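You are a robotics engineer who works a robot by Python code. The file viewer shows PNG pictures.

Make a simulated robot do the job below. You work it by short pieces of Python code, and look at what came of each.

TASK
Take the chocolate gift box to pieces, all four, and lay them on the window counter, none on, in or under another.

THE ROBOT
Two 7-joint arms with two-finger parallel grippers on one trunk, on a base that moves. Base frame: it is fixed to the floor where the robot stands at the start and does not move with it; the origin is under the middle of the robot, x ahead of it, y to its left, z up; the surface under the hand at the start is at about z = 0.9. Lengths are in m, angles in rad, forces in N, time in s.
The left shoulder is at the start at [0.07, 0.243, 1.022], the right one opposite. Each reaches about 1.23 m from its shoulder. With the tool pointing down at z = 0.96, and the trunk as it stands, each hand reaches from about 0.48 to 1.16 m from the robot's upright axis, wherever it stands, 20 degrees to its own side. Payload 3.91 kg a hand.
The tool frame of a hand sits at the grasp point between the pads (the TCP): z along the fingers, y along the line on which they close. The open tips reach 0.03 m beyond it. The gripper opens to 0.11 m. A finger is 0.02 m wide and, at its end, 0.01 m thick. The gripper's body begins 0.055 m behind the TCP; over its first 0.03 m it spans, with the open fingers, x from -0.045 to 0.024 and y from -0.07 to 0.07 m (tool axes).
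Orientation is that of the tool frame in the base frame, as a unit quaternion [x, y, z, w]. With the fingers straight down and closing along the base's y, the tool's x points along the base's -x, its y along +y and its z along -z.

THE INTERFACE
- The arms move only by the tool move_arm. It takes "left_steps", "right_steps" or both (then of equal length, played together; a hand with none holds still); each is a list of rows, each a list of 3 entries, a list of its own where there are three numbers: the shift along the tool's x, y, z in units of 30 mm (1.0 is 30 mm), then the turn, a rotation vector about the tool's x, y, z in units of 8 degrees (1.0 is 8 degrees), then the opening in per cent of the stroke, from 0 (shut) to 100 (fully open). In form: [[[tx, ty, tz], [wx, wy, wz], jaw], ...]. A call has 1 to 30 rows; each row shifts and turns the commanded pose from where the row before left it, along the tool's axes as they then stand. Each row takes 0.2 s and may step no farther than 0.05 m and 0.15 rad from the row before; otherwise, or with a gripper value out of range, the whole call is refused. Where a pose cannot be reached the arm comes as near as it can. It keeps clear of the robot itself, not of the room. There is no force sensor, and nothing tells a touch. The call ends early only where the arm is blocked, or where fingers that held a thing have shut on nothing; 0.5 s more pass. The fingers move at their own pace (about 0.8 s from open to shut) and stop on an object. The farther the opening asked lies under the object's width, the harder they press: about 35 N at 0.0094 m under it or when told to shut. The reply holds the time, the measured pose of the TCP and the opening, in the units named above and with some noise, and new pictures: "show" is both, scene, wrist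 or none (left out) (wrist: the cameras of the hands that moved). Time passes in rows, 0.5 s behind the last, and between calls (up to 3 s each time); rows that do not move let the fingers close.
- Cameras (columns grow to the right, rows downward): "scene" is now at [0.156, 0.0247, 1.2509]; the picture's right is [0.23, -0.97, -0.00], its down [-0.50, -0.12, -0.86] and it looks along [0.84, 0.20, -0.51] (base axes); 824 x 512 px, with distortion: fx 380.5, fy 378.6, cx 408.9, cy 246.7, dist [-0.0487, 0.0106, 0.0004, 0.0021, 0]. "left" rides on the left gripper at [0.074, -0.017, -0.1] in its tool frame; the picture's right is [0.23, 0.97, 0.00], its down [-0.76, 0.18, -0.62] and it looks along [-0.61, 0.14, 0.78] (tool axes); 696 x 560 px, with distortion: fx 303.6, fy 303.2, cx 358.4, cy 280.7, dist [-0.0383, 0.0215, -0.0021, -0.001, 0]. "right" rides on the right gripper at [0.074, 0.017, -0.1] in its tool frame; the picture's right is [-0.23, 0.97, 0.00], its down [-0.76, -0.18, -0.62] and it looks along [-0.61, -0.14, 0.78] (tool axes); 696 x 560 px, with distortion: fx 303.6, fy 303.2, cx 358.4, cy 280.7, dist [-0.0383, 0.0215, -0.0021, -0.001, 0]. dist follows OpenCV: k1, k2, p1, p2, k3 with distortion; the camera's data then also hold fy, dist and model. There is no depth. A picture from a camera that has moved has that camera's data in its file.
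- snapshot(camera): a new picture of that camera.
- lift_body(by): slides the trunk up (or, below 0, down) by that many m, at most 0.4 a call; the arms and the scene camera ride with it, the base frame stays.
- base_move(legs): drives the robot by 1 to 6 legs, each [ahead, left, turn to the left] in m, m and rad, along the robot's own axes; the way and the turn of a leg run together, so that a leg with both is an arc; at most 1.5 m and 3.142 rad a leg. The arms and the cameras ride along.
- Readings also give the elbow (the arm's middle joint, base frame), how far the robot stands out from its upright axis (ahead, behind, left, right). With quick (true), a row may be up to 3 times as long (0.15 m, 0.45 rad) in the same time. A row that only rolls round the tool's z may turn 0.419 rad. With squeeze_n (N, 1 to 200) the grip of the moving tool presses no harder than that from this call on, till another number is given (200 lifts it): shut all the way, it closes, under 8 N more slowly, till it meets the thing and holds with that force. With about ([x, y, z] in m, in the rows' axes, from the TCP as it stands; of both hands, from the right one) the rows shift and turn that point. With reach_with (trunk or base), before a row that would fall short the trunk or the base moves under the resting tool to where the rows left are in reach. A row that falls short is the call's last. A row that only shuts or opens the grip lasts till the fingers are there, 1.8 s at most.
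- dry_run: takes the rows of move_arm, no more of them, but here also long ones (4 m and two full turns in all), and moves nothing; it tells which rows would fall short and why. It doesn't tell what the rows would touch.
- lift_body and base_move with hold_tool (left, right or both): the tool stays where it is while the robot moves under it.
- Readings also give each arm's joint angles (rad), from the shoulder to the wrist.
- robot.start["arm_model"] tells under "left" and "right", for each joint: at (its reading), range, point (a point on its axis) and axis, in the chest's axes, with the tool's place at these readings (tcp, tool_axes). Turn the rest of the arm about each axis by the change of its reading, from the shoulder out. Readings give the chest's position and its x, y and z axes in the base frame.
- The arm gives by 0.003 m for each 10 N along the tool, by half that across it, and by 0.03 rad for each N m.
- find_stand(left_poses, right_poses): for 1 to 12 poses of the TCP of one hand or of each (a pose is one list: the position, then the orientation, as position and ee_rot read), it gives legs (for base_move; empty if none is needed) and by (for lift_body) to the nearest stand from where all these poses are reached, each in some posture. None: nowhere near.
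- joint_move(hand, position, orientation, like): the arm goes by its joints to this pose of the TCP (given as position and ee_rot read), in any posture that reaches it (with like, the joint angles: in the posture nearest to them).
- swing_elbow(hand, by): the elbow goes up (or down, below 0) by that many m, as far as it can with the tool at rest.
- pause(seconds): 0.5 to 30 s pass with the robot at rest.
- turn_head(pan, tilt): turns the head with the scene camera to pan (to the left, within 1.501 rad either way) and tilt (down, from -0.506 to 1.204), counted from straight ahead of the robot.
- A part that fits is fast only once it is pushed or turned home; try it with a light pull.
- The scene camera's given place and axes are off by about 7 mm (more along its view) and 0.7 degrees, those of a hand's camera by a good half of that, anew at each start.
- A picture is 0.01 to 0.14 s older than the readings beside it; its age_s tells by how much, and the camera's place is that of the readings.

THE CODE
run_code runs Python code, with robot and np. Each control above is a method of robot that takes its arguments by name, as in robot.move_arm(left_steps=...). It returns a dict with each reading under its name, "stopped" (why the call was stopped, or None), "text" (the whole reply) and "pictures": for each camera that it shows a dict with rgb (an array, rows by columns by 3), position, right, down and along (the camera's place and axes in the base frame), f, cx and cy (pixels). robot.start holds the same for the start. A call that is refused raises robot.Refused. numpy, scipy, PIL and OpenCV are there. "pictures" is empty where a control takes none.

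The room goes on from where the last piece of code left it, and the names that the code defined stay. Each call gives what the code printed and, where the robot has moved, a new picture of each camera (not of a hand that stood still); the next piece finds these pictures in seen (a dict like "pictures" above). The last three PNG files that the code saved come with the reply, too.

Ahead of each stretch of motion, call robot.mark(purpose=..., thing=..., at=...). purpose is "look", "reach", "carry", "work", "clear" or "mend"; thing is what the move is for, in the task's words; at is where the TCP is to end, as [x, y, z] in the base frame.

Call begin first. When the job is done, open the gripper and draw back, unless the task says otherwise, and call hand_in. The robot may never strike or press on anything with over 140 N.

Request:
begin()

```text
The code runs in /workdir/runs/start0.
t: 0.0
left_position: [0.6797, 0.3742, 1.1852]
left_ee_rot: [0.0, 1.0, -0.001, -0.001]
left_grip_width: 0.1099
left_joint angles: [1.995, 1.03, -1.414, 1.789, 1.918, -2.014, 0.855]
left_elbow: [0.3497, 0.6863, 1.1544]
right_position: [0.6309, -0.1131, 1.1803]
right_ee_rot: [0.0, 1.0, -0.001, -0.001]
right_grip_width: 0.1099
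right_joint angles: [1.827, 0.656, -1.169, 1.901, -1.171, 2.011, -1.766]
right_elbow: [0.5053, -0.5463, 1.1507]
trunk travel left (down, up): [-0.467, 0.473]
robot x, y, heading: [0.0005, -0.0014, -0.001]
stands out: [0.746, 0.27, 0.777, 0.634]
chest position: [0.009, 0.0021, 1.021]
chest axes: [[1.0, 0.0, -0.009], [0.0, 1.0, -0.0016], [0.009, 0.0016, 1.0]]
head pan, tilt: [0.234, 0.529]
at 0 s; pictures: scene, right, left
```

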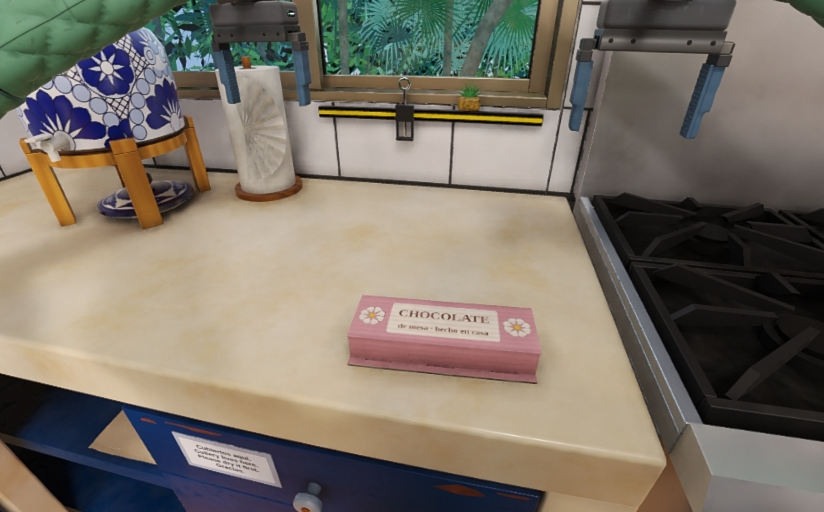

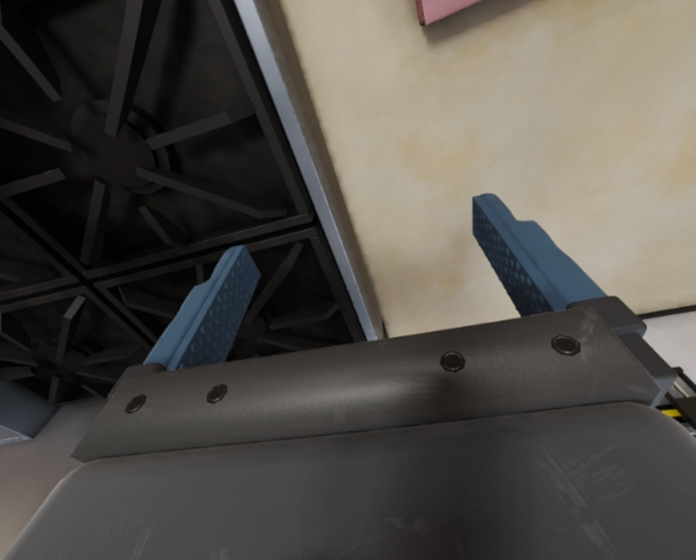

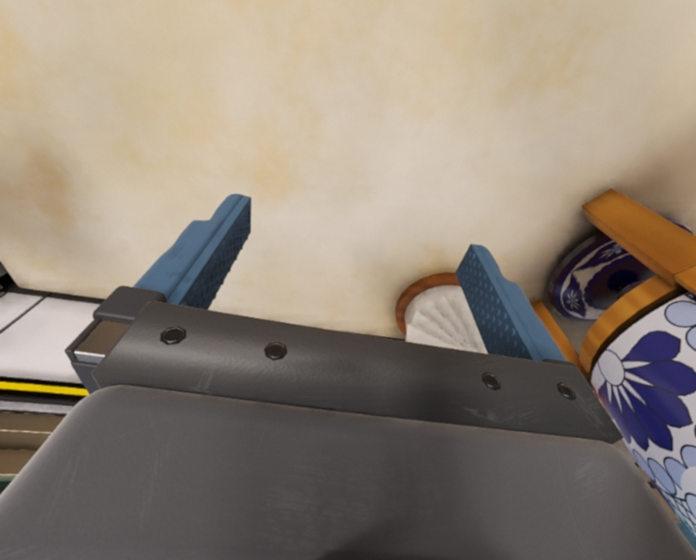

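```python
import numpy as np, cv2
from PIL import Image
from scipy.spatial.transform import Rotation as R
print(robot.start.keys())
P=robot.start['pictures']
for k,v in P.items(): print(k,{a:b for a,b in v.items() if a!='rgb'})
s=robot.snapshot(camera='scene'); print(s['text'])
p=s['pictures']['scene']
def crop(p,x0,y0,x1,y1,sc,name):
    im=Image.fromarray(p['rgb'].astype(np.uint8)).crop((x0,y0,x1,y1)).resize((int((x1-x0)*sc),int((y1-y0)*sc)),Image.BICUBIC); im.save(name)
crop(p,330,275,560,400,5,'a.png')
print(robot.start['arm_model'])
```

```text
dict_keys(['stopped', 'text', 't', 'left_position', 'left_ee_rot', 'left_grip_width', 'left_joint angles', 'left_elbow', 'right_position', 'right_ee_rot', 'right_grip_width', 'right_joint angles', 'right_elbow', 'trunk travel left (down, up)', 'robot x, y, heading', 'stands out', 'chest position', 'chest axes', 'head pan, tilt', 'pictures', 'arm_model'])
scene {'position': array([0.156 , 0.0247, 1.2509]), 'right': array([ 2.326e-01, -9.726e-01, -5.000e-04]), 'down': array([-0.4979, -0.1186, -0.8591]), 'along': array([ 0.8355,  0.2001, -0.5118]), 'f': 380.5, 'cx': 408.9, 'cy': 246.7, 'fy': 378.6, 'dist': array([-0.0487,  0.0106,  0.0004,  0.0021,  0.    ]), 'model': 'radial', 'age_s': 0.022}
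right {'position': array([ 0.5579, -0.0953,  1.2806]), 'right': array([ 0.2274,  0.9738, -0.0015]), 'down': array([ 0.7623, -0.177 ,  0.6227]), 'along': array([ 0.606 , -0.1428, -0.7825]), 'f': 303.6, 'cx': 358.4, 'cy': 280.7, 'fy': 303.2, 'dist': array([-0.0383,  0.0215, -0.0021, -0.001 ,  0.    ]), 'model': 'radial', 'age_s': 0.044}
left {'position': array([0.6061, 0.3571, 1.2862]), 'right': array([-0.227 ,  0.9739, -0.0022]), 'down': array([0.7629, 0.1791, 0.6212]), 'along': array([ 0.6054,  0.1394, -0.7836]), 'f': 303.6, 'cx': 358.4, 'cy': 280.7, 'fy': 303.2, 'dist': array([-0.0383,  0.0215, -0.0021, -0.001 ,  0.    ]), 'model': 'radial', 'age_s': 0.046}
taken
{'left': {'at': [1.99439, 1.02974, -1.41407, 1.78861, 1.91812, -2.01376, 0.85539], 'range': [[-1.15192, 2.96706], [-0.40143, 2.56563], [-2.56563, 2.56563], [0.03491, 2.51327], [-2.86234, 2.86234], [-2.00713, 2.00713], [-3.00197, 3.00197]], 'point': [[0.0608, 0.1542, 0.0015], [0.0608, 0.2409, 0.0017], [0.1366, 0.3799, 0.0369], [0.3397, 0.6854, 0.1376], [0.4558, 0.6033, 0.2193], [0.6546, 0.3716, 0.3677], [0.6556, 0.3717, 0.3127]], 'axis': [[0.0, -1.0, -0.0016], [-0.4193, -0.0015, 0.9078], [-0.4675, -0.8569, -0.2173], [0.5356, -0.079, -0.8408], [-0.5857, 0.6825, -0.4372], [-0.7544, -0.6563, -0.0141], [-0.017, -0.0019, 0.9999]], 'slides': [False, False, False, False, False, False, False], 'tcp': [0.6579, 0.372, 0.1777], 'tool_axes': [[-0.9999, -0.0005, -0.017], [-0.0005, 1.0, 0.0019], [0.017, 0.0019, -0.9999]]}, 'right': {'at': [1.82719, 0.65572, -1.16937, 1.90066, -1.17164, 2.01027, -1.7654], 'range': [[-1.15192, 2.96706], [-0.40143, 2.56563], [-2.56563, 2.56563], [0.03491, 2.51327], [-2.86234, 2.86234], [-2.00713, 2.00713], [-3.00197, 3.00197]], 'point': [[0.0608, -0.1575, 0.001], [0.0608, -0.2441, 0.0009], [0.1849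, -0.3431, 0.0345], [0.4907, -0.547, 0.1323], [0.5496, -0.418, 0.2146], [0.6065, -0.1168, 0.3605], [0.6075, -0.1167, 0.3056]], 'axis': [[0.0, -1.0, -0.0016], [0.2622, 0.0015, -0.965], [0.7648, -0.6101, 0.2069], [-0.4713, -0.311, 0.8253], [0.1677, 0.8871, 0.43], [-0.981, 0.1934, -0.0165], [0.0172, 0.0019, -0.9999]], 'slides': [False, False, False, False, False, False, False], 'tcp': [0.6098, -0.1165, 0.1706], 'tool_axes': [[-0.9999, 0.0, -0.0172], [0.0, 1.0, 0.0019], [0.0172, 0.0019, -0.9999]]}}
at 0 s; pictures: a.png
```

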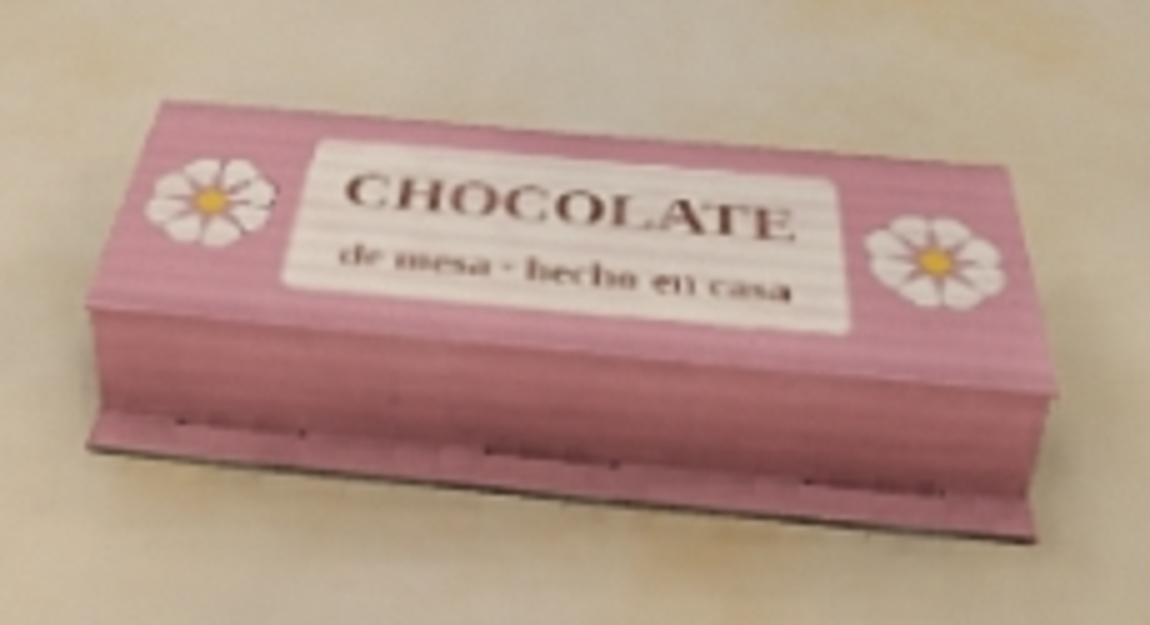

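```python
def ray(p,u,v):
    K=np.array([[p['f'],0,p['cx']],[0,p.get('fy',p['f']),p['cy']],[0,0,1]])
    x,y=cv2.undistortPoints(np.array([[[u,v]]],float),K,np.array(p['dist'],float)).ravel()
    d=x*np.array(p['right'])+y*np.array(p['down'])+np.array(p['along']); return d/np.linalg.norm(d)
def onz(p,u,v,z):
    d=ray(p,u,v); o=np.array(p['position']); return o+d*(z-o[2])/d[2]
def proj(p,X):
    X=np.atleast_2d(X)-np.array(p['position'])
    c=np.stack([X@np.array(p['right']),X@np.array(p['down']),X@np.array(p['along'])],1)
    K=np.array([[p['f'],0,p['cx']],[0,p.get('fy',p['f']),p['cy']],[0,0,1]])
    return cv2.projectPoints(c,np.zeros(3),np.zeros(3),K,np.array(p['dist'],float))[0].reshape(-1,2)
def tri(obs):
    A=np.zeros((3,3));b=np.zeros(3)
    for p,u,v in obs:
        d=ray(p,u,v);M=np.eye(3)-np.outer(d,d);A+=M;b+=M@np.array(p['position'])
    X=np.linalg.solve(A,b)
    return X,[np.round(proj(p,X)[0]-[u,v],1) for p,u,v in obs]
def avg(cam,n=6):
    ps=[robot.snapshot(camera=cam)['pictures'][cam] for i in range(n)]
    p=dict(ps[-1]);p['rgb']=np.mean([q['rgb'].astype(float) for q in ps],0);return p
np.set_printoptions(precision=4,suppress=True)
S0=avg('scene',10);R0=avg('right');L0=avg('left')
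crop(S0,335,285,445,385,10,'a.png');crop(S0,445,290,555,390,10,'b.png');crop(R0,390,0,520,70,8,'c.png')
for n,(u,v) in dict(fl=(347.5,364),fr=(537,383)).items(): print(n,onz(S0,u,v,0.9))
for z in (0.93,0.94,0.95):
  print([onz(S0,u,v,z) for u,v in [(347,335),(541,353.5),(531,308),(362,295)]])
```

```text
fl [0.4452 0.1693 0.9   ]
fr [ 0.4683 -0.049   0.9   ]
[array([0.4624, 0.1739, 0.93  ]), array([ 0.485 , -0.0489,  0.93  ]), array([ 0.5644, -0.0405,  0.93  ]), array([0.5397, 0.1822, 0.93  ])]
[array([0.4529, 0.1692, 0.94  ]), array([ 0.4748, -0.0466,  0.94  ]), array([ 0.5517, -0.0385,  0.94  ]), array([0.5277, 0.1773, 0.94  ])]
[array([0.4433, 0.1646, 0.95  ]), array([ 0.4645, -0.0443,  0.95  ]), array([ 0.539 , -0.0365,  0.95  ]), array([0.5158, 0.1724, 0.95  ])]
at 0 s; pictures: a.png, b.png, c.png
```

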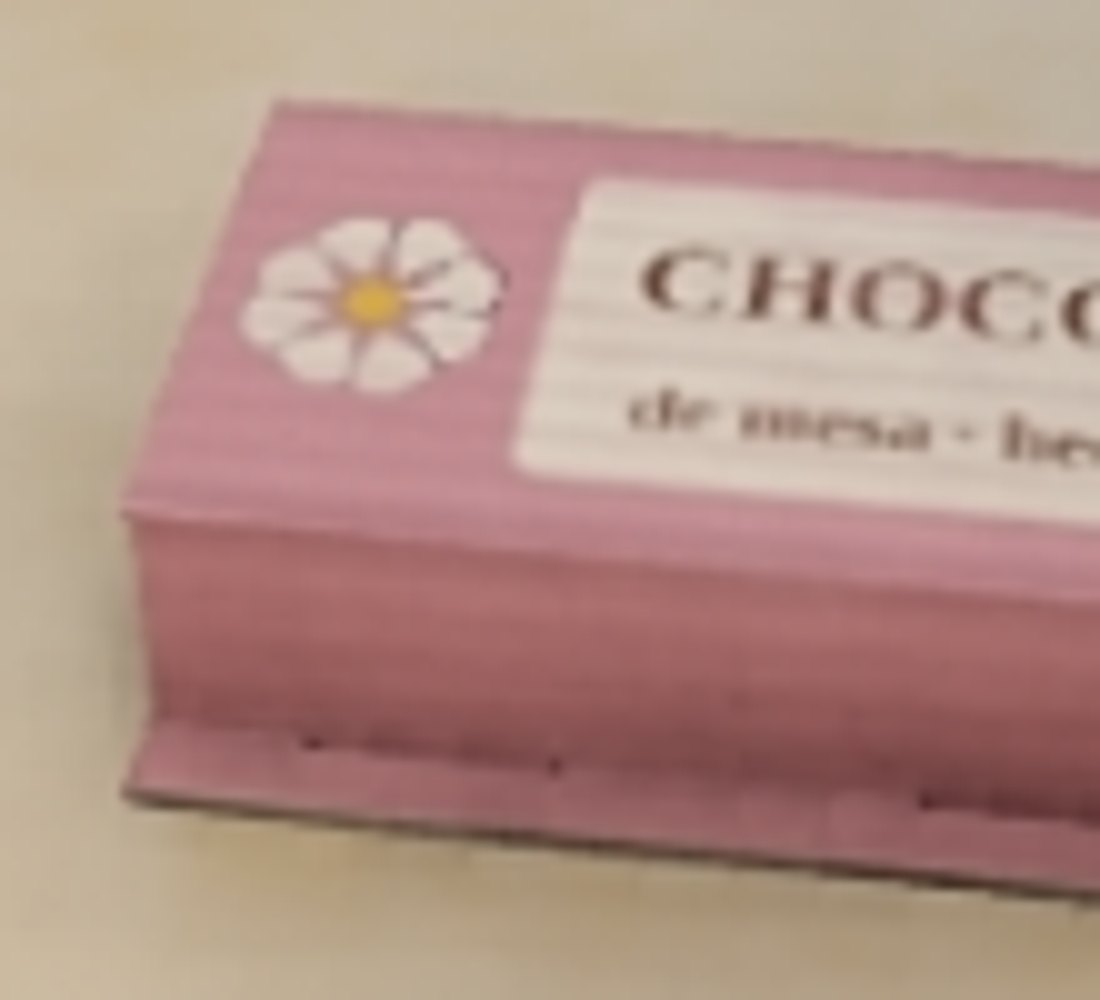

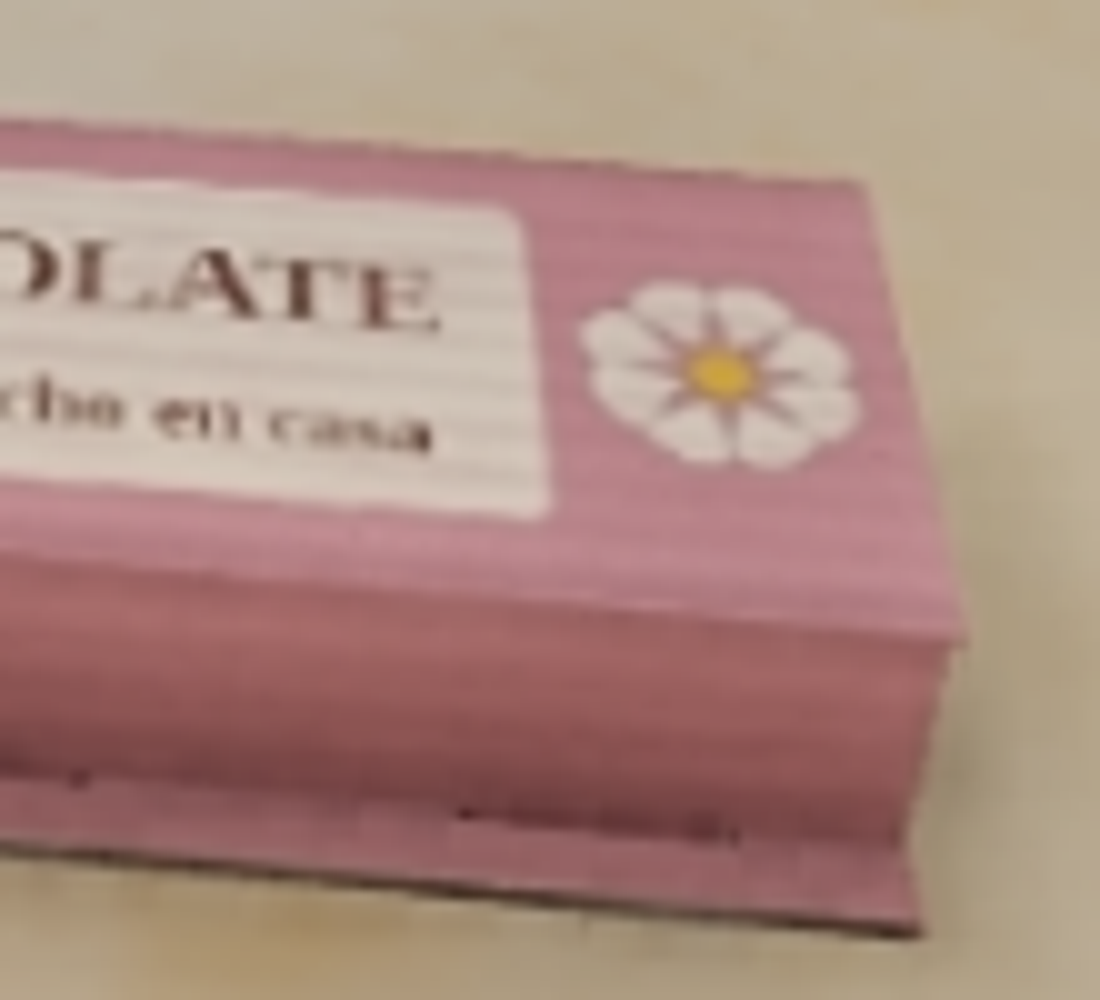

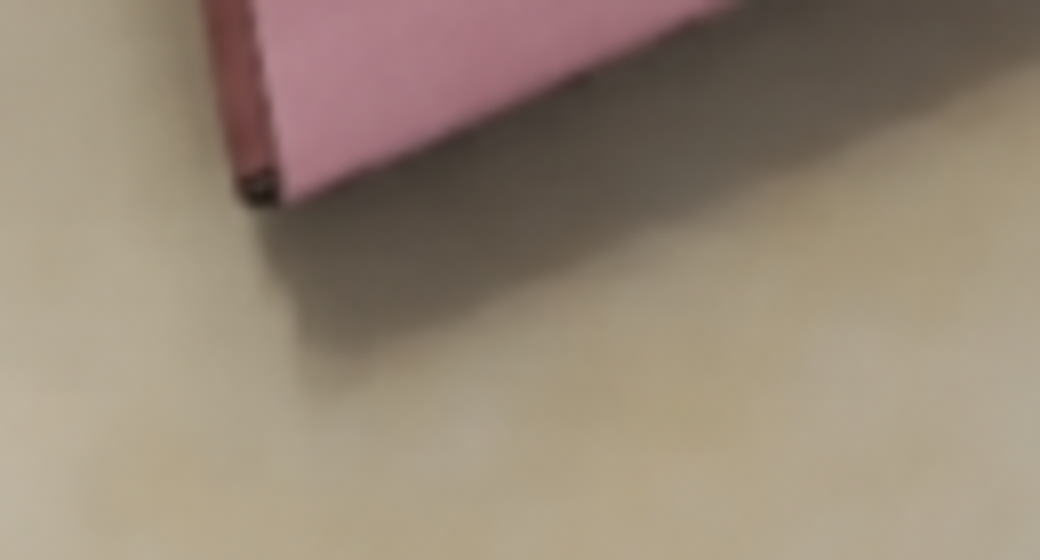

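```python
print(tri([(S0,531.2,307.8),(R0,390+285/8-.5,203/8-.5)]))
for n,(u,v) in dict(frontL=(0,336),frontM=(330,400),frontR=(664,461),backR=(568,198),backM=(305,180),towel=(268,200),leg=(152,228),leg2=(65,225),leg3=(203,191)).items(): print(n,onz(S0,u,v,0.9))
print('counter back right',tri([(S0,569,198),(R0,387,336)]))
def Rdown(xdir_deg,tilt=0):
    a=np.radians(xdir_deg);x=np.array([np.cos(a),np.sin(a),0]);z=np.array([0,0,-1.]);y=np.cross(z,x)
    return R.from_matrix(np.stack([x,y,z],1))*R.from_rotvec([0,np.radians(tilt),0])
st=dict(robot.start)
def pose(h): return np.array(st[h+'_position']),R.from_quat(st[h+'_ee_rot'])
def rows_to(p0,r0,p1,r1,jaw,n=1):
    rv=(r0.inv()*r1).as_rotvec();out=[];r=r0
    for i in range(n):
        out.append([(r.inv().apply((np.array(p1)-p0)/n)/0.03).tolist(),(np.degrees(rv/n)/8).tolist(),jaw]);r=r*R.from_rotvec(rv/n)
    return out
for h,xd,y in [('right',-84,0.06),('right',96,0.06),('left',96,0.06),('left',-84,0.06)]:
    p0,r0=pose(h)
    print(h,xd,robot.dry_run(**{h+'_steps':rows_to(p0,r0,[0.5,y,0.95],Rdown(xd),100,15)})['text'])
    print(robot.find_stand(**{h+'_poses':[[0.5,y,0.95]+Rdown(xd).as_quat().tolist()]})['text'])
```

```text
(array([ 0.5589, -0.0379,  0.9355]), [array([-1.5, -0.7]), array([-2.3, -0.2])])
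frontL [0.373  0.6424 0.9   ]
frontM [0.393  0.1694 0.9   ]
frontR [ 0.4005 -0.1621  0.9   ]
backR [ 1.0301 -0.1451  0.9   ]
backM [0.9957 0.5019 0.9   ]
towel [0.8589 0.5265 0.9   ]
leg [0.6808 0.6847 0.9   ]
leg2 [0.6492 0.8824 0.9   ]
leg3 [0.8727 0.7159 0.9   ]
counter back right (array([ 0.967 , -0.1373,  0.9248]), [array([1.1, 0.4]), array([1.4, 0.2])])
right -84 every row is in reach
legs: []
by: 0.0
right 96 every row is in reach
legs: []
by: 0.0
left 96 every row is in reach
legs: []
by: 0.0
left -84 every row is in reach
legs: []
by: 0.0
at 0 s; pictures: scene
```

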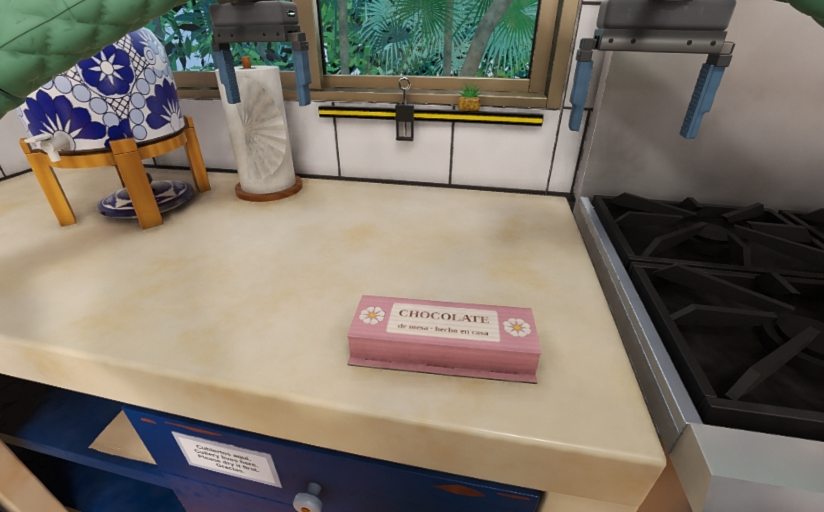

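```python
from scipy.spatial.transform import Slerp
from scipy.interpolate import PchipInterpolator
jawnow={'left':100,'right':100}
def plan(h,wps,v=0.035,w=0.13,nmin=2,n=None):
    # wps: list of (pos,rot,jaw)
    p0,r0=pose(h);Ps=[p0];Rs=[r0];Js=[jawnow[h]]
    for p,r,j in wps:
        Ps.append(np.array(p,float));Rs.append(r if r is not None else Rs[-1]);Js.append(j if j is not None else Js[-1])
    d=[max(np.linalg.norm(Ps[i+1]-Ps[i])/v,(Rs[i].inv()*Rs[i+1]).magnitude()/w,1e-3) for i in range(len(wps))]
    T=np.r_[0,np.cumsum(d)];f=PchipInterpolator(T,np.array(Ps));sl=Slerp(T,R.concatenate(Rs))
    N=n or max(nmin,int(np.ceil(T[-1]))+1)
    while True:
        wt=np.ones(N)
        if N>=4: wt[0]=.55;wt[-1]=.45
        ts=np.clip(np.r_[0,np.cumsum(wt)]/wt.sum()*T[-1],0,T[-1])
        pp=f(ts);rr=sl(ts);jj=np.interp(ts,T,Js);rows=[];ok=True
        for i in range(N):
            dp=rr[i].inv().apply(pp[i+1]-pp[i]);dr=(rr[i].inv()*rr[i+1]).as_rotvec()
            if np.linalg.norm(dp)>0.049 or np.linalg.norm(dr)>0.148: ok=False
            rows.append([(dp/0.03).tolist(),(np.degrees(dr)/8).tolist(),float(jj[i+1])])
        if ok: return rows
        N+=1
def upd(r):
    for k,v in r.items():
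        if k not in('pictures','text'): st[k]=v
    return r
def rep(h):
    p,r=pose(h);print(h,'t',st['t'],'stopped',st['stopped'],p,'x',r.as_matrix()[:,0],'z',r.as_matrix()[:,2],'w',st[h+'_grip_width'],'q',st[h+'_joint angles'],'elb',st[h+'_elbow'])
def go(h,wps,v=0.035,w=0.13,nmin=2,dry=False,**kw):
    rows=plan(h,wps,v,w,nmin)
    if dry: print(len(rows),robot.dry_run(**{h+'_steps':rows[:30]})['text']);return
    for i in range(0,len(rows),30):
        r=upd(robot.move_arm(**{h+'_steps':rows[i:i+30]},**kw))
        if r['stopped']: print(r['text']);break
    jawnow[h]=rows[-1][2];rep(h);return r
def grip(h,j,**kw):
    r=upd(robot.move_arm(**{h+'_steps':[[[0,0,0],[0,0,0],j]]},**kw));jawnow[h]=j;rep(h);return r
W=[([0.575,0.19,1.04],Rdown(96),100)]
go('left',W,dry=True)
robot.mark(purpose='reach',thing='lid of the chocolate gift box',at=[0.517,0.065,0.945])
go('left',W)
L1=avg('left');S1=avg('scene')
crop(L1,150,0,550,300,3,'a.png')
```

```text
13 every row is in reach
left t 3.6 stopped None [0.5745 0.1908 1.0399] x [-0.1073  0.9942  0.0055] z [ 0.0025  0.0058 -1.    ] w 0.1099 q [1.892, 0.929, -1.466, 2.197, 1.93, -1.747, -0.154] elb [0.4022, 0.6515, 1.1353]
at 4 s; pictures: scene, left, a.png
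```

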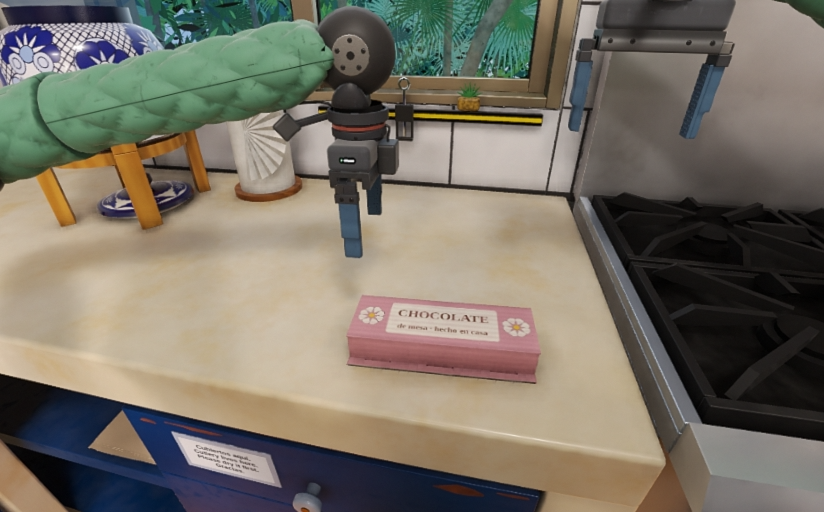

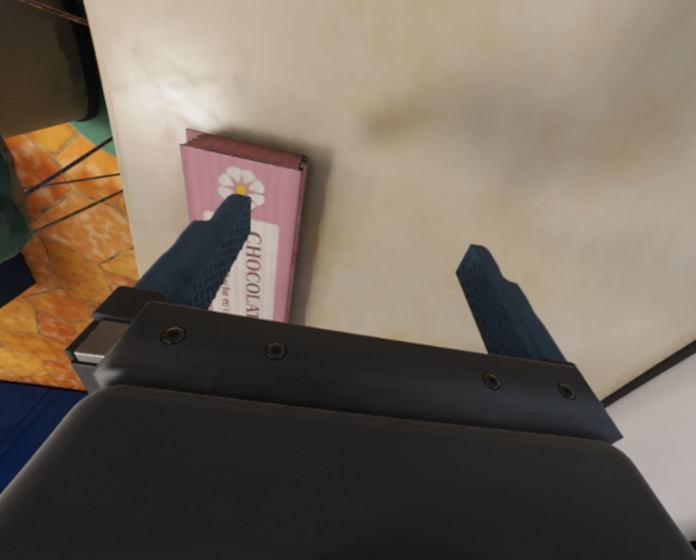

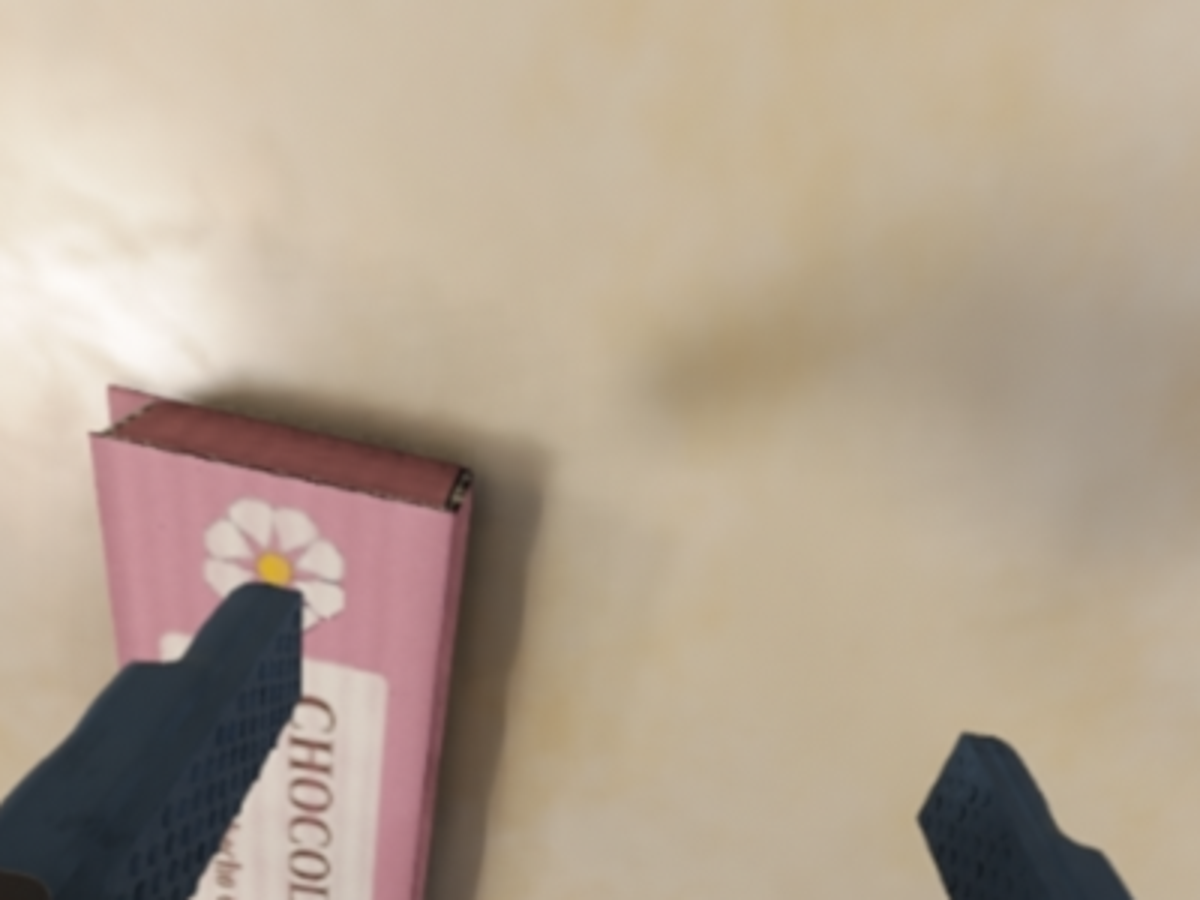

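```python
L1=avg('left',12)
crop(L1,170,115,250,185,14,'a.png');crop(L1,260,135,330,205,14,'b.png');crop(L1,260,150,330,330,6,'c.png')
print('top FL',tri([(S1,346.8,335),(L1,180,144)]))
print('top BL',tri([(S1,362,294.5),(L1,302,170.5)]))
print('flange FL',tri([(S1,347,363.5),(L1,186,128)]))
print('wall foot FL',tri([(S1,350.2,356.5),(L1,202,132.5)]))
print('flower',tri([(S1,371.8,315),(L1,240.8,189.5)]))
print(L1['position'],S1['position'])
```

```text
top FL (array([0.4581, 0.1732, 0.9335]), [array([-1.5,  0.5]), array([1.4, 2.9])])
top BL (array([0.537 , 0.1819, 0.9321]), [array([-1.1,  0.5]), array([0.8, 2.4])])
flange FL (array([0.4467, 0.1718, 0.8978]), [array([-1.4,  0.4]), array([1.2, 2.5])])
wall foot FL (array([0.4581, 0.1722, 0.8977]), [array([-1.5,  0.5]), array([1.2, 2.7])])
flower (array([0.4988, 0.1552, 0.9335]), [array([-1. ,  0.5]), array([0.8, 2. ])])
[0.549  0.2613 1.1424] [0.156  0.0237 1.2509]
at 4 s; pictures: a.png, b.png, c.png
```

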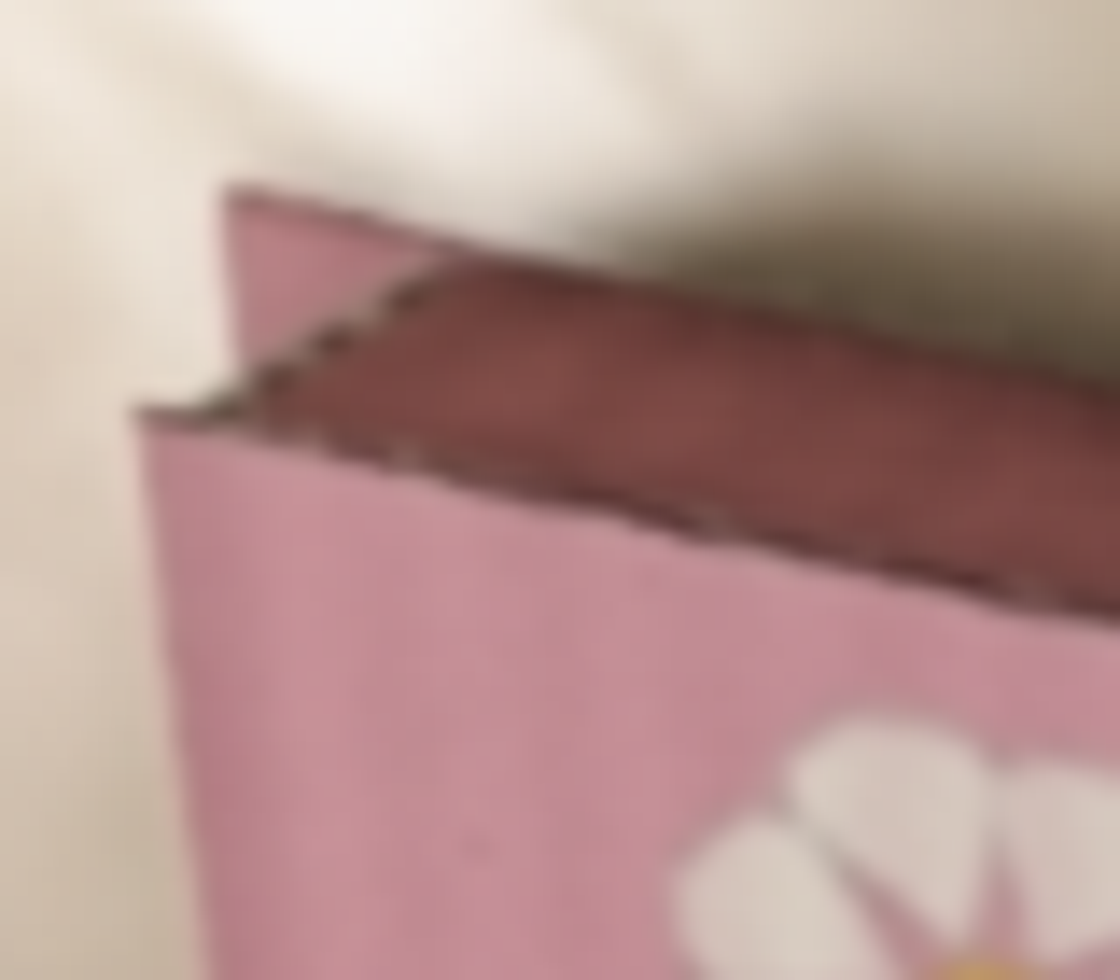

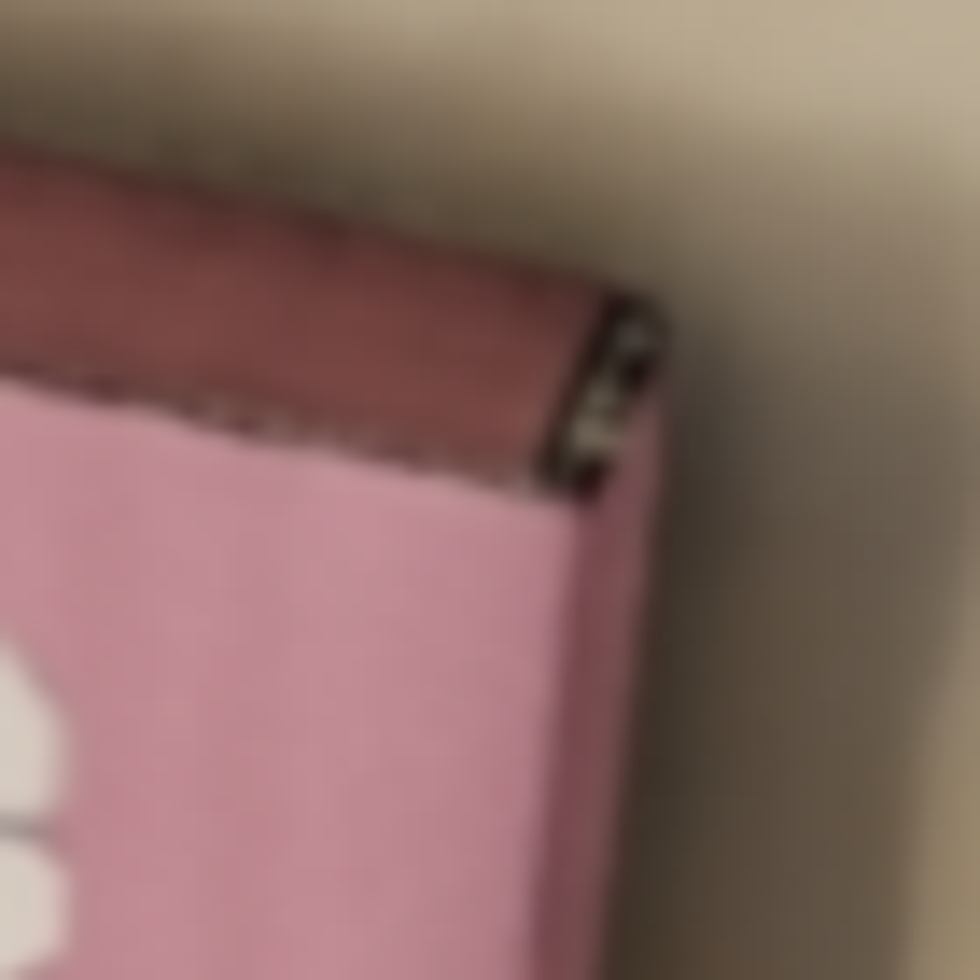

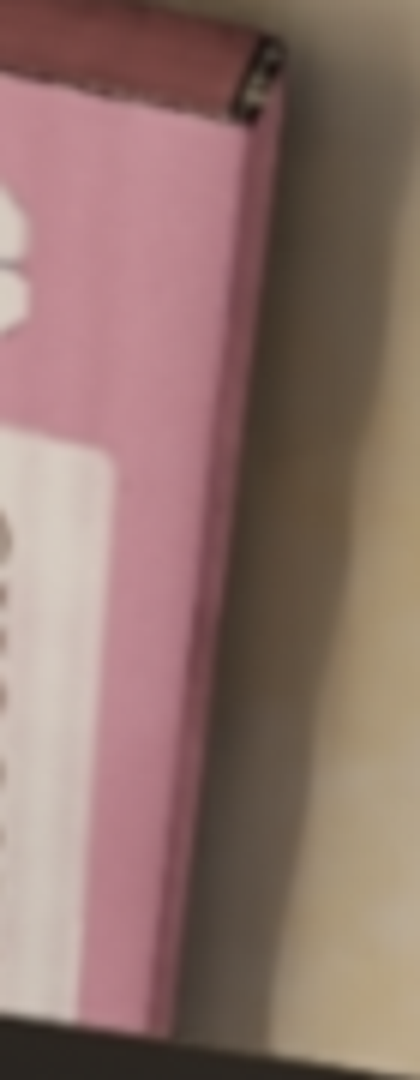

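```python
RB=Rdown(95.8)
robot.mark(purpose='reach',thing='lid of the chocolate gift box',at=[0.509,0.068,0.946])
go('left',[([0.511,0.078,0.99],RB,100),([0.509,0.068,0.946],RB,100)],v=0.028)
L2=avg('left');S2=avg('scene')
crop(S2,330,230,560,400,5,'a.png');crop(L2,150,0,550,380,2.5,'b.png')
```

```text
left t 5.7 stopped None [0.5076 0.0662 0.9512] x [-0.1002  0.995  -0.0012] z [-0.0042 -0.0016 -1.    ] w 0.1099 q [1.824, 0.712, -1.539, 2.335, 1.838, -1.576, 0.155] elb [0.4889, 0.5681, 1.1286]
at 6 s; pictures: scene, left, a.png, b.png
```

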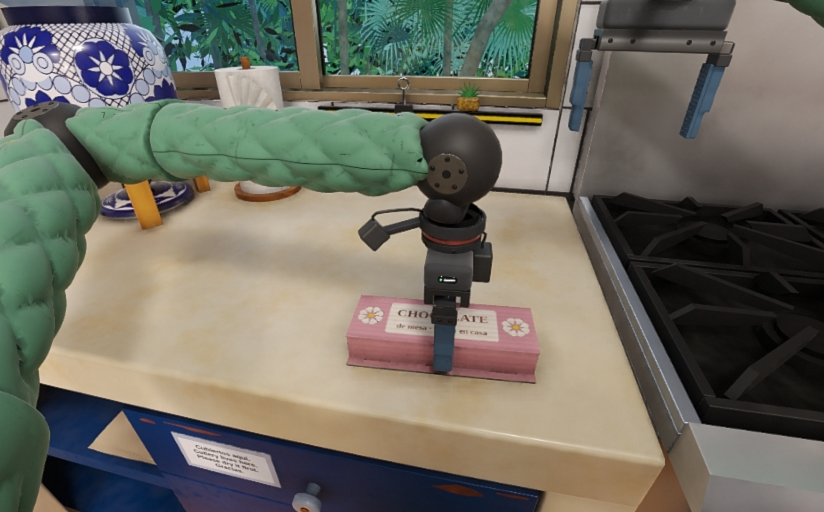

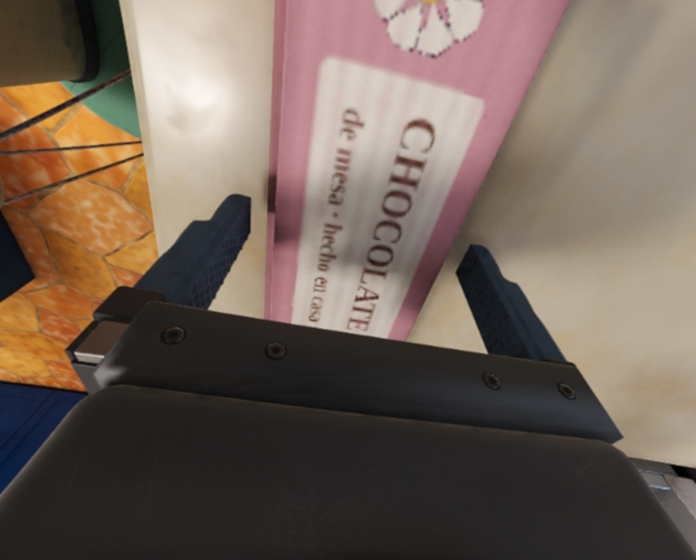

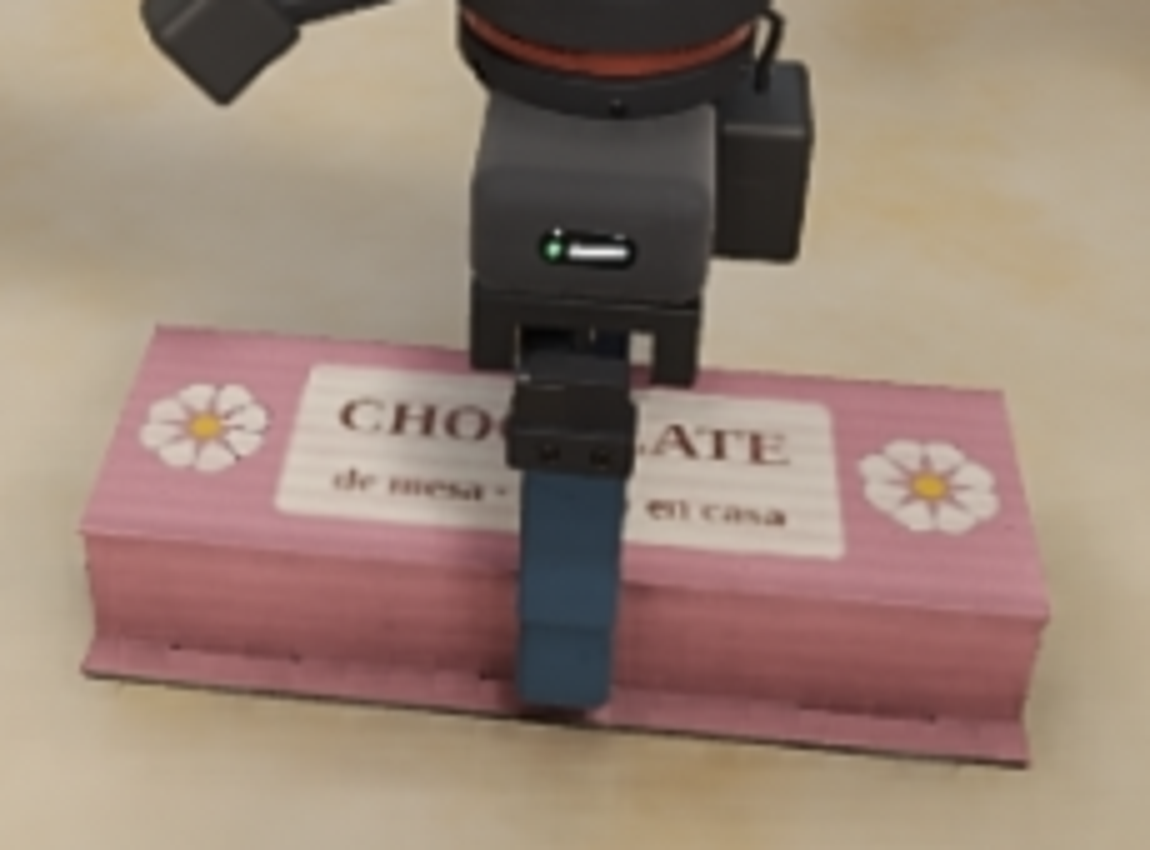

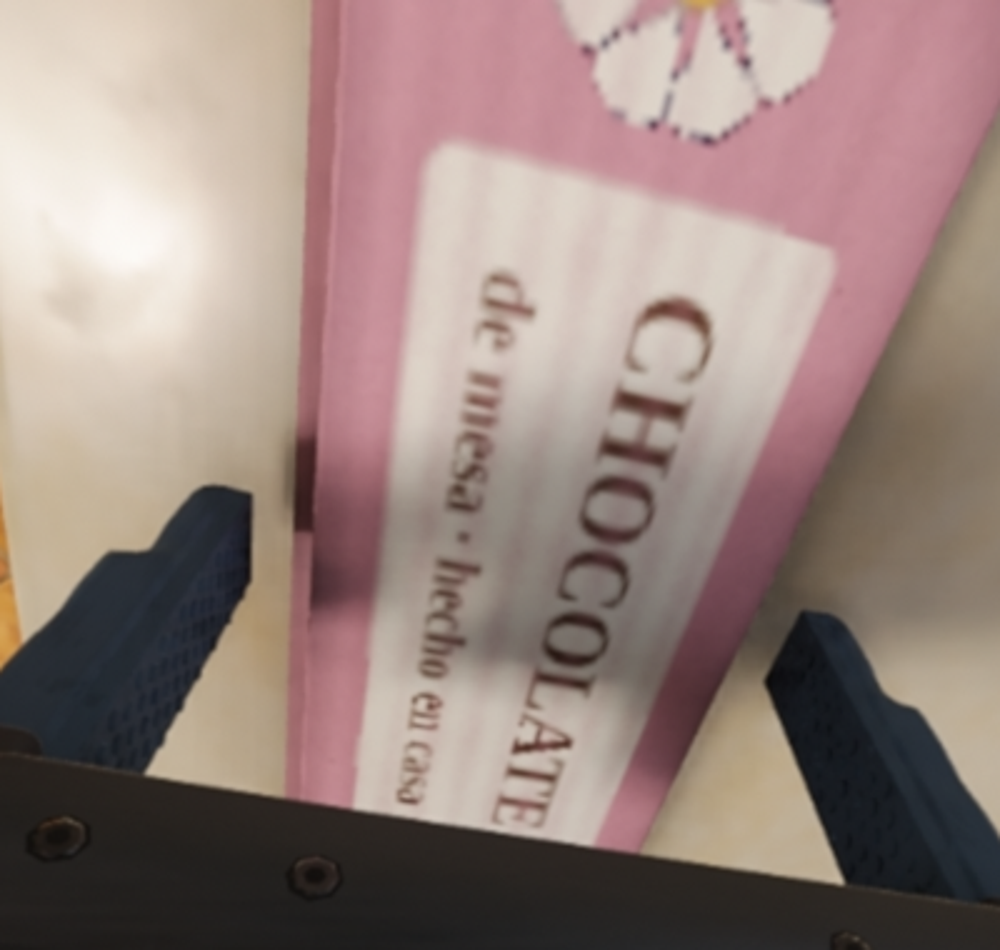

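```python
CAM={'left':(np.array([0.074,-0.017,-0.1]),),'right':(np.array([0.074,0.017,-0.1]),)}
def camM(p): return np.stack([p['right'],p['down'],p['along']],1)
CT={}
for h in('left','right'):
    p=robot.start['pictures'][h];r=R.from_quat(robot.start[h+'_ee_rot'])
    CT[h]=(r.inv().apply(p['position']-np.array(robot.start[h+'_position'])),r.inv()*R.from_matrix(camM(p)))
print(CT['left'][0])
def tcp_from(p,h):
    r=R.from_matrix(camM(p))*CT[h][1].inv();return p['position']-r.apply(CT[h][0]),r
print(tcp_from(L2,'left')[0],tcp_from(L1,'left')[0])
print(robot.snapshot(camera='left').keys())
print('label FL',tri([(L1,203.5,211),(L2,150+432/2.5,141/2.5)]))
print('label BL',tri([(L1,279,225),(L2,150+840/2.5,250/2.5)]))
p,r=tcp_from(L2,'left')
for u,v in [(150+340/2.5,20/2.5),(150+318/2.5,450/2.5),(150+308/2.5,780/2.5),(150+990/2.5,130/2.5),(150+780/2.5,560/2.5),(150+645/2.5,840/2.5)]:
    X=onz(L2,u,v,0.935);print(X,r.inv().apply(X-p))
```

```text
[ 0.0738 -0.0173 -0.1008]
[0.5069 0.0654 0.9489] [0.5745 0.1904 1.0412]
dict_keys(['stopped', 'text', 'taken', 'pictures'])
label FL (array([0.473 , 0.13  , 0.9326]), [array([-0.1, -0.1]), array([0.2, 0.3])])
label BL (array([0.5285, 0.1363, 0.9314]), [array([-0.2, -0.3]), array([0.3, 0.7])])
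[0.4604 0.1375 0.935 ] [ 0.0764 -0.039   0.0138]
[0.4664 0.0872 0.935 ] [ 0.0258 -0.0381  0.0139]
[0.476  0.0156 0.935 ] [-0.0464 -0.0357  0.0142]
[0.5369 0.1532 0.935 ] [0.0844 0.0387 0.0134]
[0.5431 0.0938 0.935 ] [0.0247 0.0389 0.0136]
[0.5514 0.0216 0.935 ] [-0.0479  0.0399  0.0139]
at 6 s; pictures: none, as the robot has not moved
```

```python
def sync(h):
    ps=[tcp_from(robot.snapshot(camera=h)['pictures'][h],h) for i in range(3)]
    st[h+'_position']=np.mean([p for p,r in ps],0);st[h+'_ee_rot']=R.concatenate([r for p,r in ps]).mean().as_quat()
grip('left',0,squeeze_n=12)
p,r=pose('left');lid_grasp=(p.copy(),r)
robot.mark(purpose='carry',thing='lid of the chocolate gift box',at=[p[0],p[1],1.01])
go('left',[([p[0],p[1],1.01],None,0)],v=0.015)
L3=avg('left');S3=avg('scene')
crop(S3,330,200,560,400,5,'a.png')
```

```text
left t 8.6 stopped None [0.5077 0.0661 0.951 ] x [-0.1002  0.995   0.0003] z [-0.0056 -0.0003 -1.    ] w 0.0803 q [1.822, 0.71, -1.539, 2.334, 1.84, -1.578, 0.155] elb [0.4904, 0.5683, 1.1302]
left t 10.7 stopped None [0.5073 0.0692 1.0072] x [-0.1002  0.995  -0.0012] z [-0.0042 -0.0016 -1.    ] w 0.0803 q [1.887, 0.71, -1.482, 2.3, 1.939, -1.625, 0.138] elb [0.4802, 0.5654, 1.1614]
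at 11 s; pictures: scene, left, a.png
```

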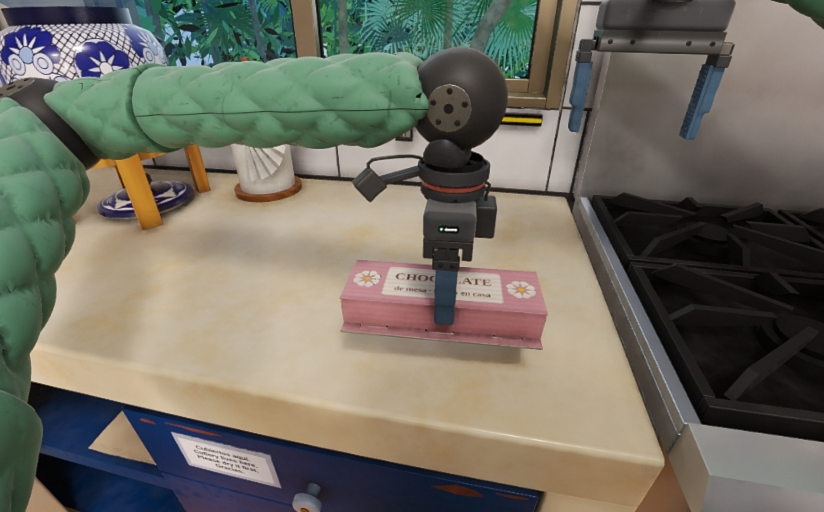

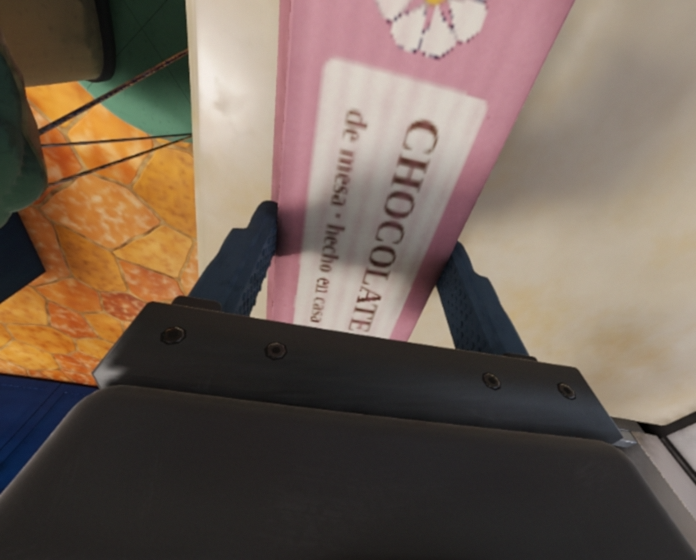

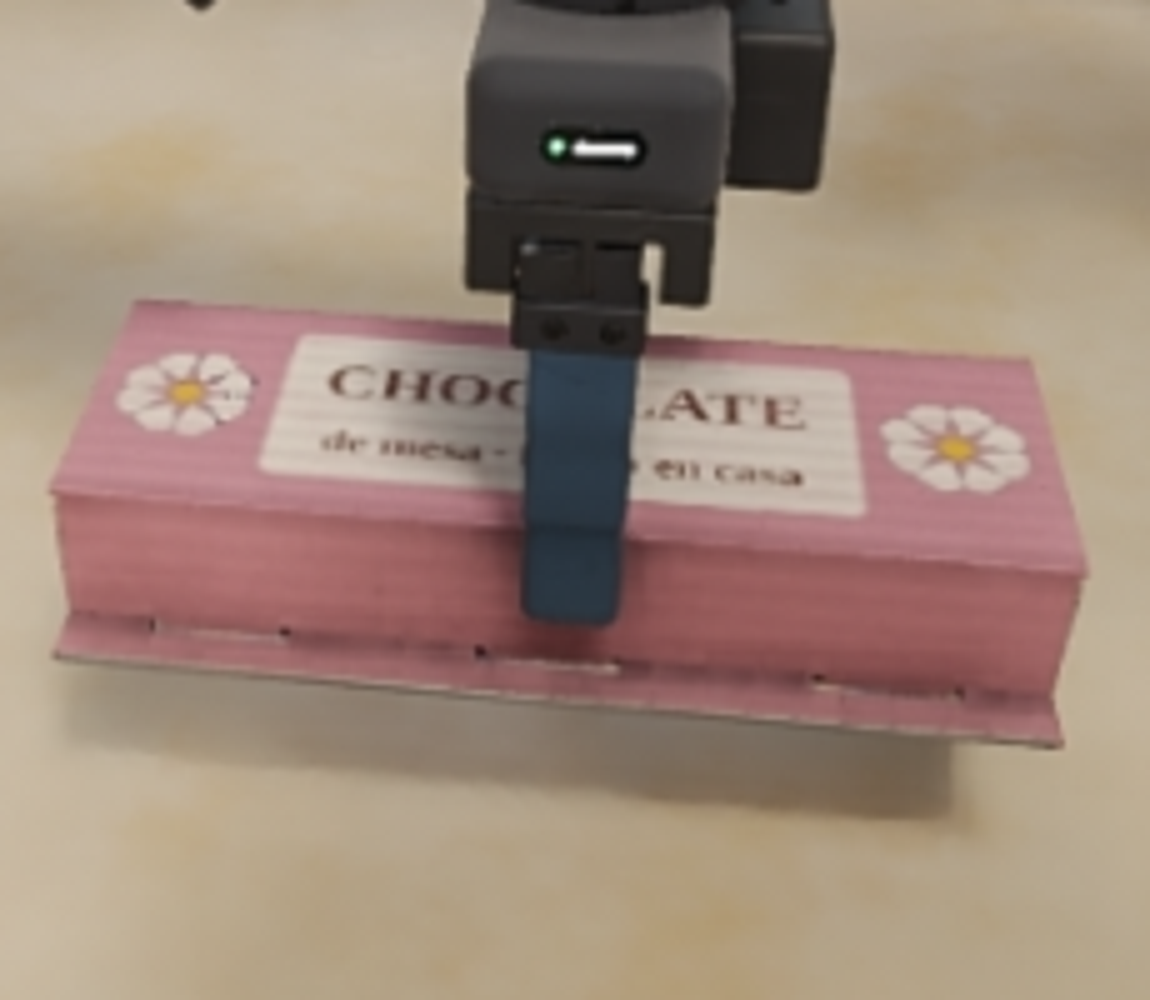

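```python
sync('right');sync('left')
def Rpoint(az,pitch):
    a=np.radians(az);t=np.radians(pitch)
    z=np.array([np.cos(a)*np.cos(t),np.sin(a)*np.cos(t),-np.sin(t)]);x=np.array([np.cos(a)*np.sin(t),np.sin(a)*np.sin(t),np.cos(t)])
    return R.from_matrix(np.stack([x,np.cross(z,x),z],1))
def go2(wl,wr,v=0.035,w=0.13,dry=False,**kw):
    n=max(len(plan('left',wl,v,w)),len(plan('right',wr,v,w)))
    a=plan('left',wl,v,w,n=n);b=plan('right',wr,v,w,n=n);assert len(a)==len(b)
    if dry: print(n,robot.dry_run(left_steps=a[:30],right_steps=b[:30])['text']);return
    for i in range(0,n,30):
        r=upd(robot.move_arm(left_steps=a[i:i+30],right_steps=b[i:i+30],**kw))
        if r['stopped']: print(r['text']);break
    jawnow['left']=a[-1][2];jawnow['right']=b[-1][2];rep('left');rep('right');return r
def U(a): return np.array([np.cos(np.radians(a)),np.sin(np.radians(a)),0])
Z=np.array([0,0,1.])
print(pose('left')[0],pose('right')[0],st['right_joint angles'])
for u,v in [(0,0),(0,200),(0,380),(50,400),(110,150),(55,360)]: print(onz(R0,u,v,0.93))
for az in (96,80,65):
    C=np.array([0.56,0.2,1.08]);E=C-0.111*U(az)-0.035*Z
    print(az,(pose('right')[1].inv()*Rpoint(az,0)).magnitude())
    go2([(C,Rdown(az),0)],[(E-0.075*U(az),Rpoint(az,0),0)],dry=True)
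```

```text
[0.5075 0.0666 1.0065] [ 0.6307 -0.1141  1.1797] [1.827, 0.656, -1.169, 1.902, -1.171, 2.011, -1.763]
[ 0.4683 -0.3842  0.93  ]
[ 0.6078 -0.5592  0.93  ]
[ 0.9187 -0.9262  0.93  ]
[ 1.0059 -0.8987  0.93  ]
[ 0.5865 -0.3861  0.93  ]
[ 0.8889 -0.7674  0.93  ]
96 2.035307367912545
17 every row is in reach
80 2.198561168396869
18 every row is in reach
65 2.363086197494149
20 right hand would fall short: row 18, 19, 20 (row 18: joint 4 at its end (1 is at the shoulder); short by 0.013 m and 0.122 rad; the last pose is in reach with the trunk moved by -0.2 m; with reach_with the robot looks for a place from which the rows are in reach)
at 11 s; pictures: scene
```

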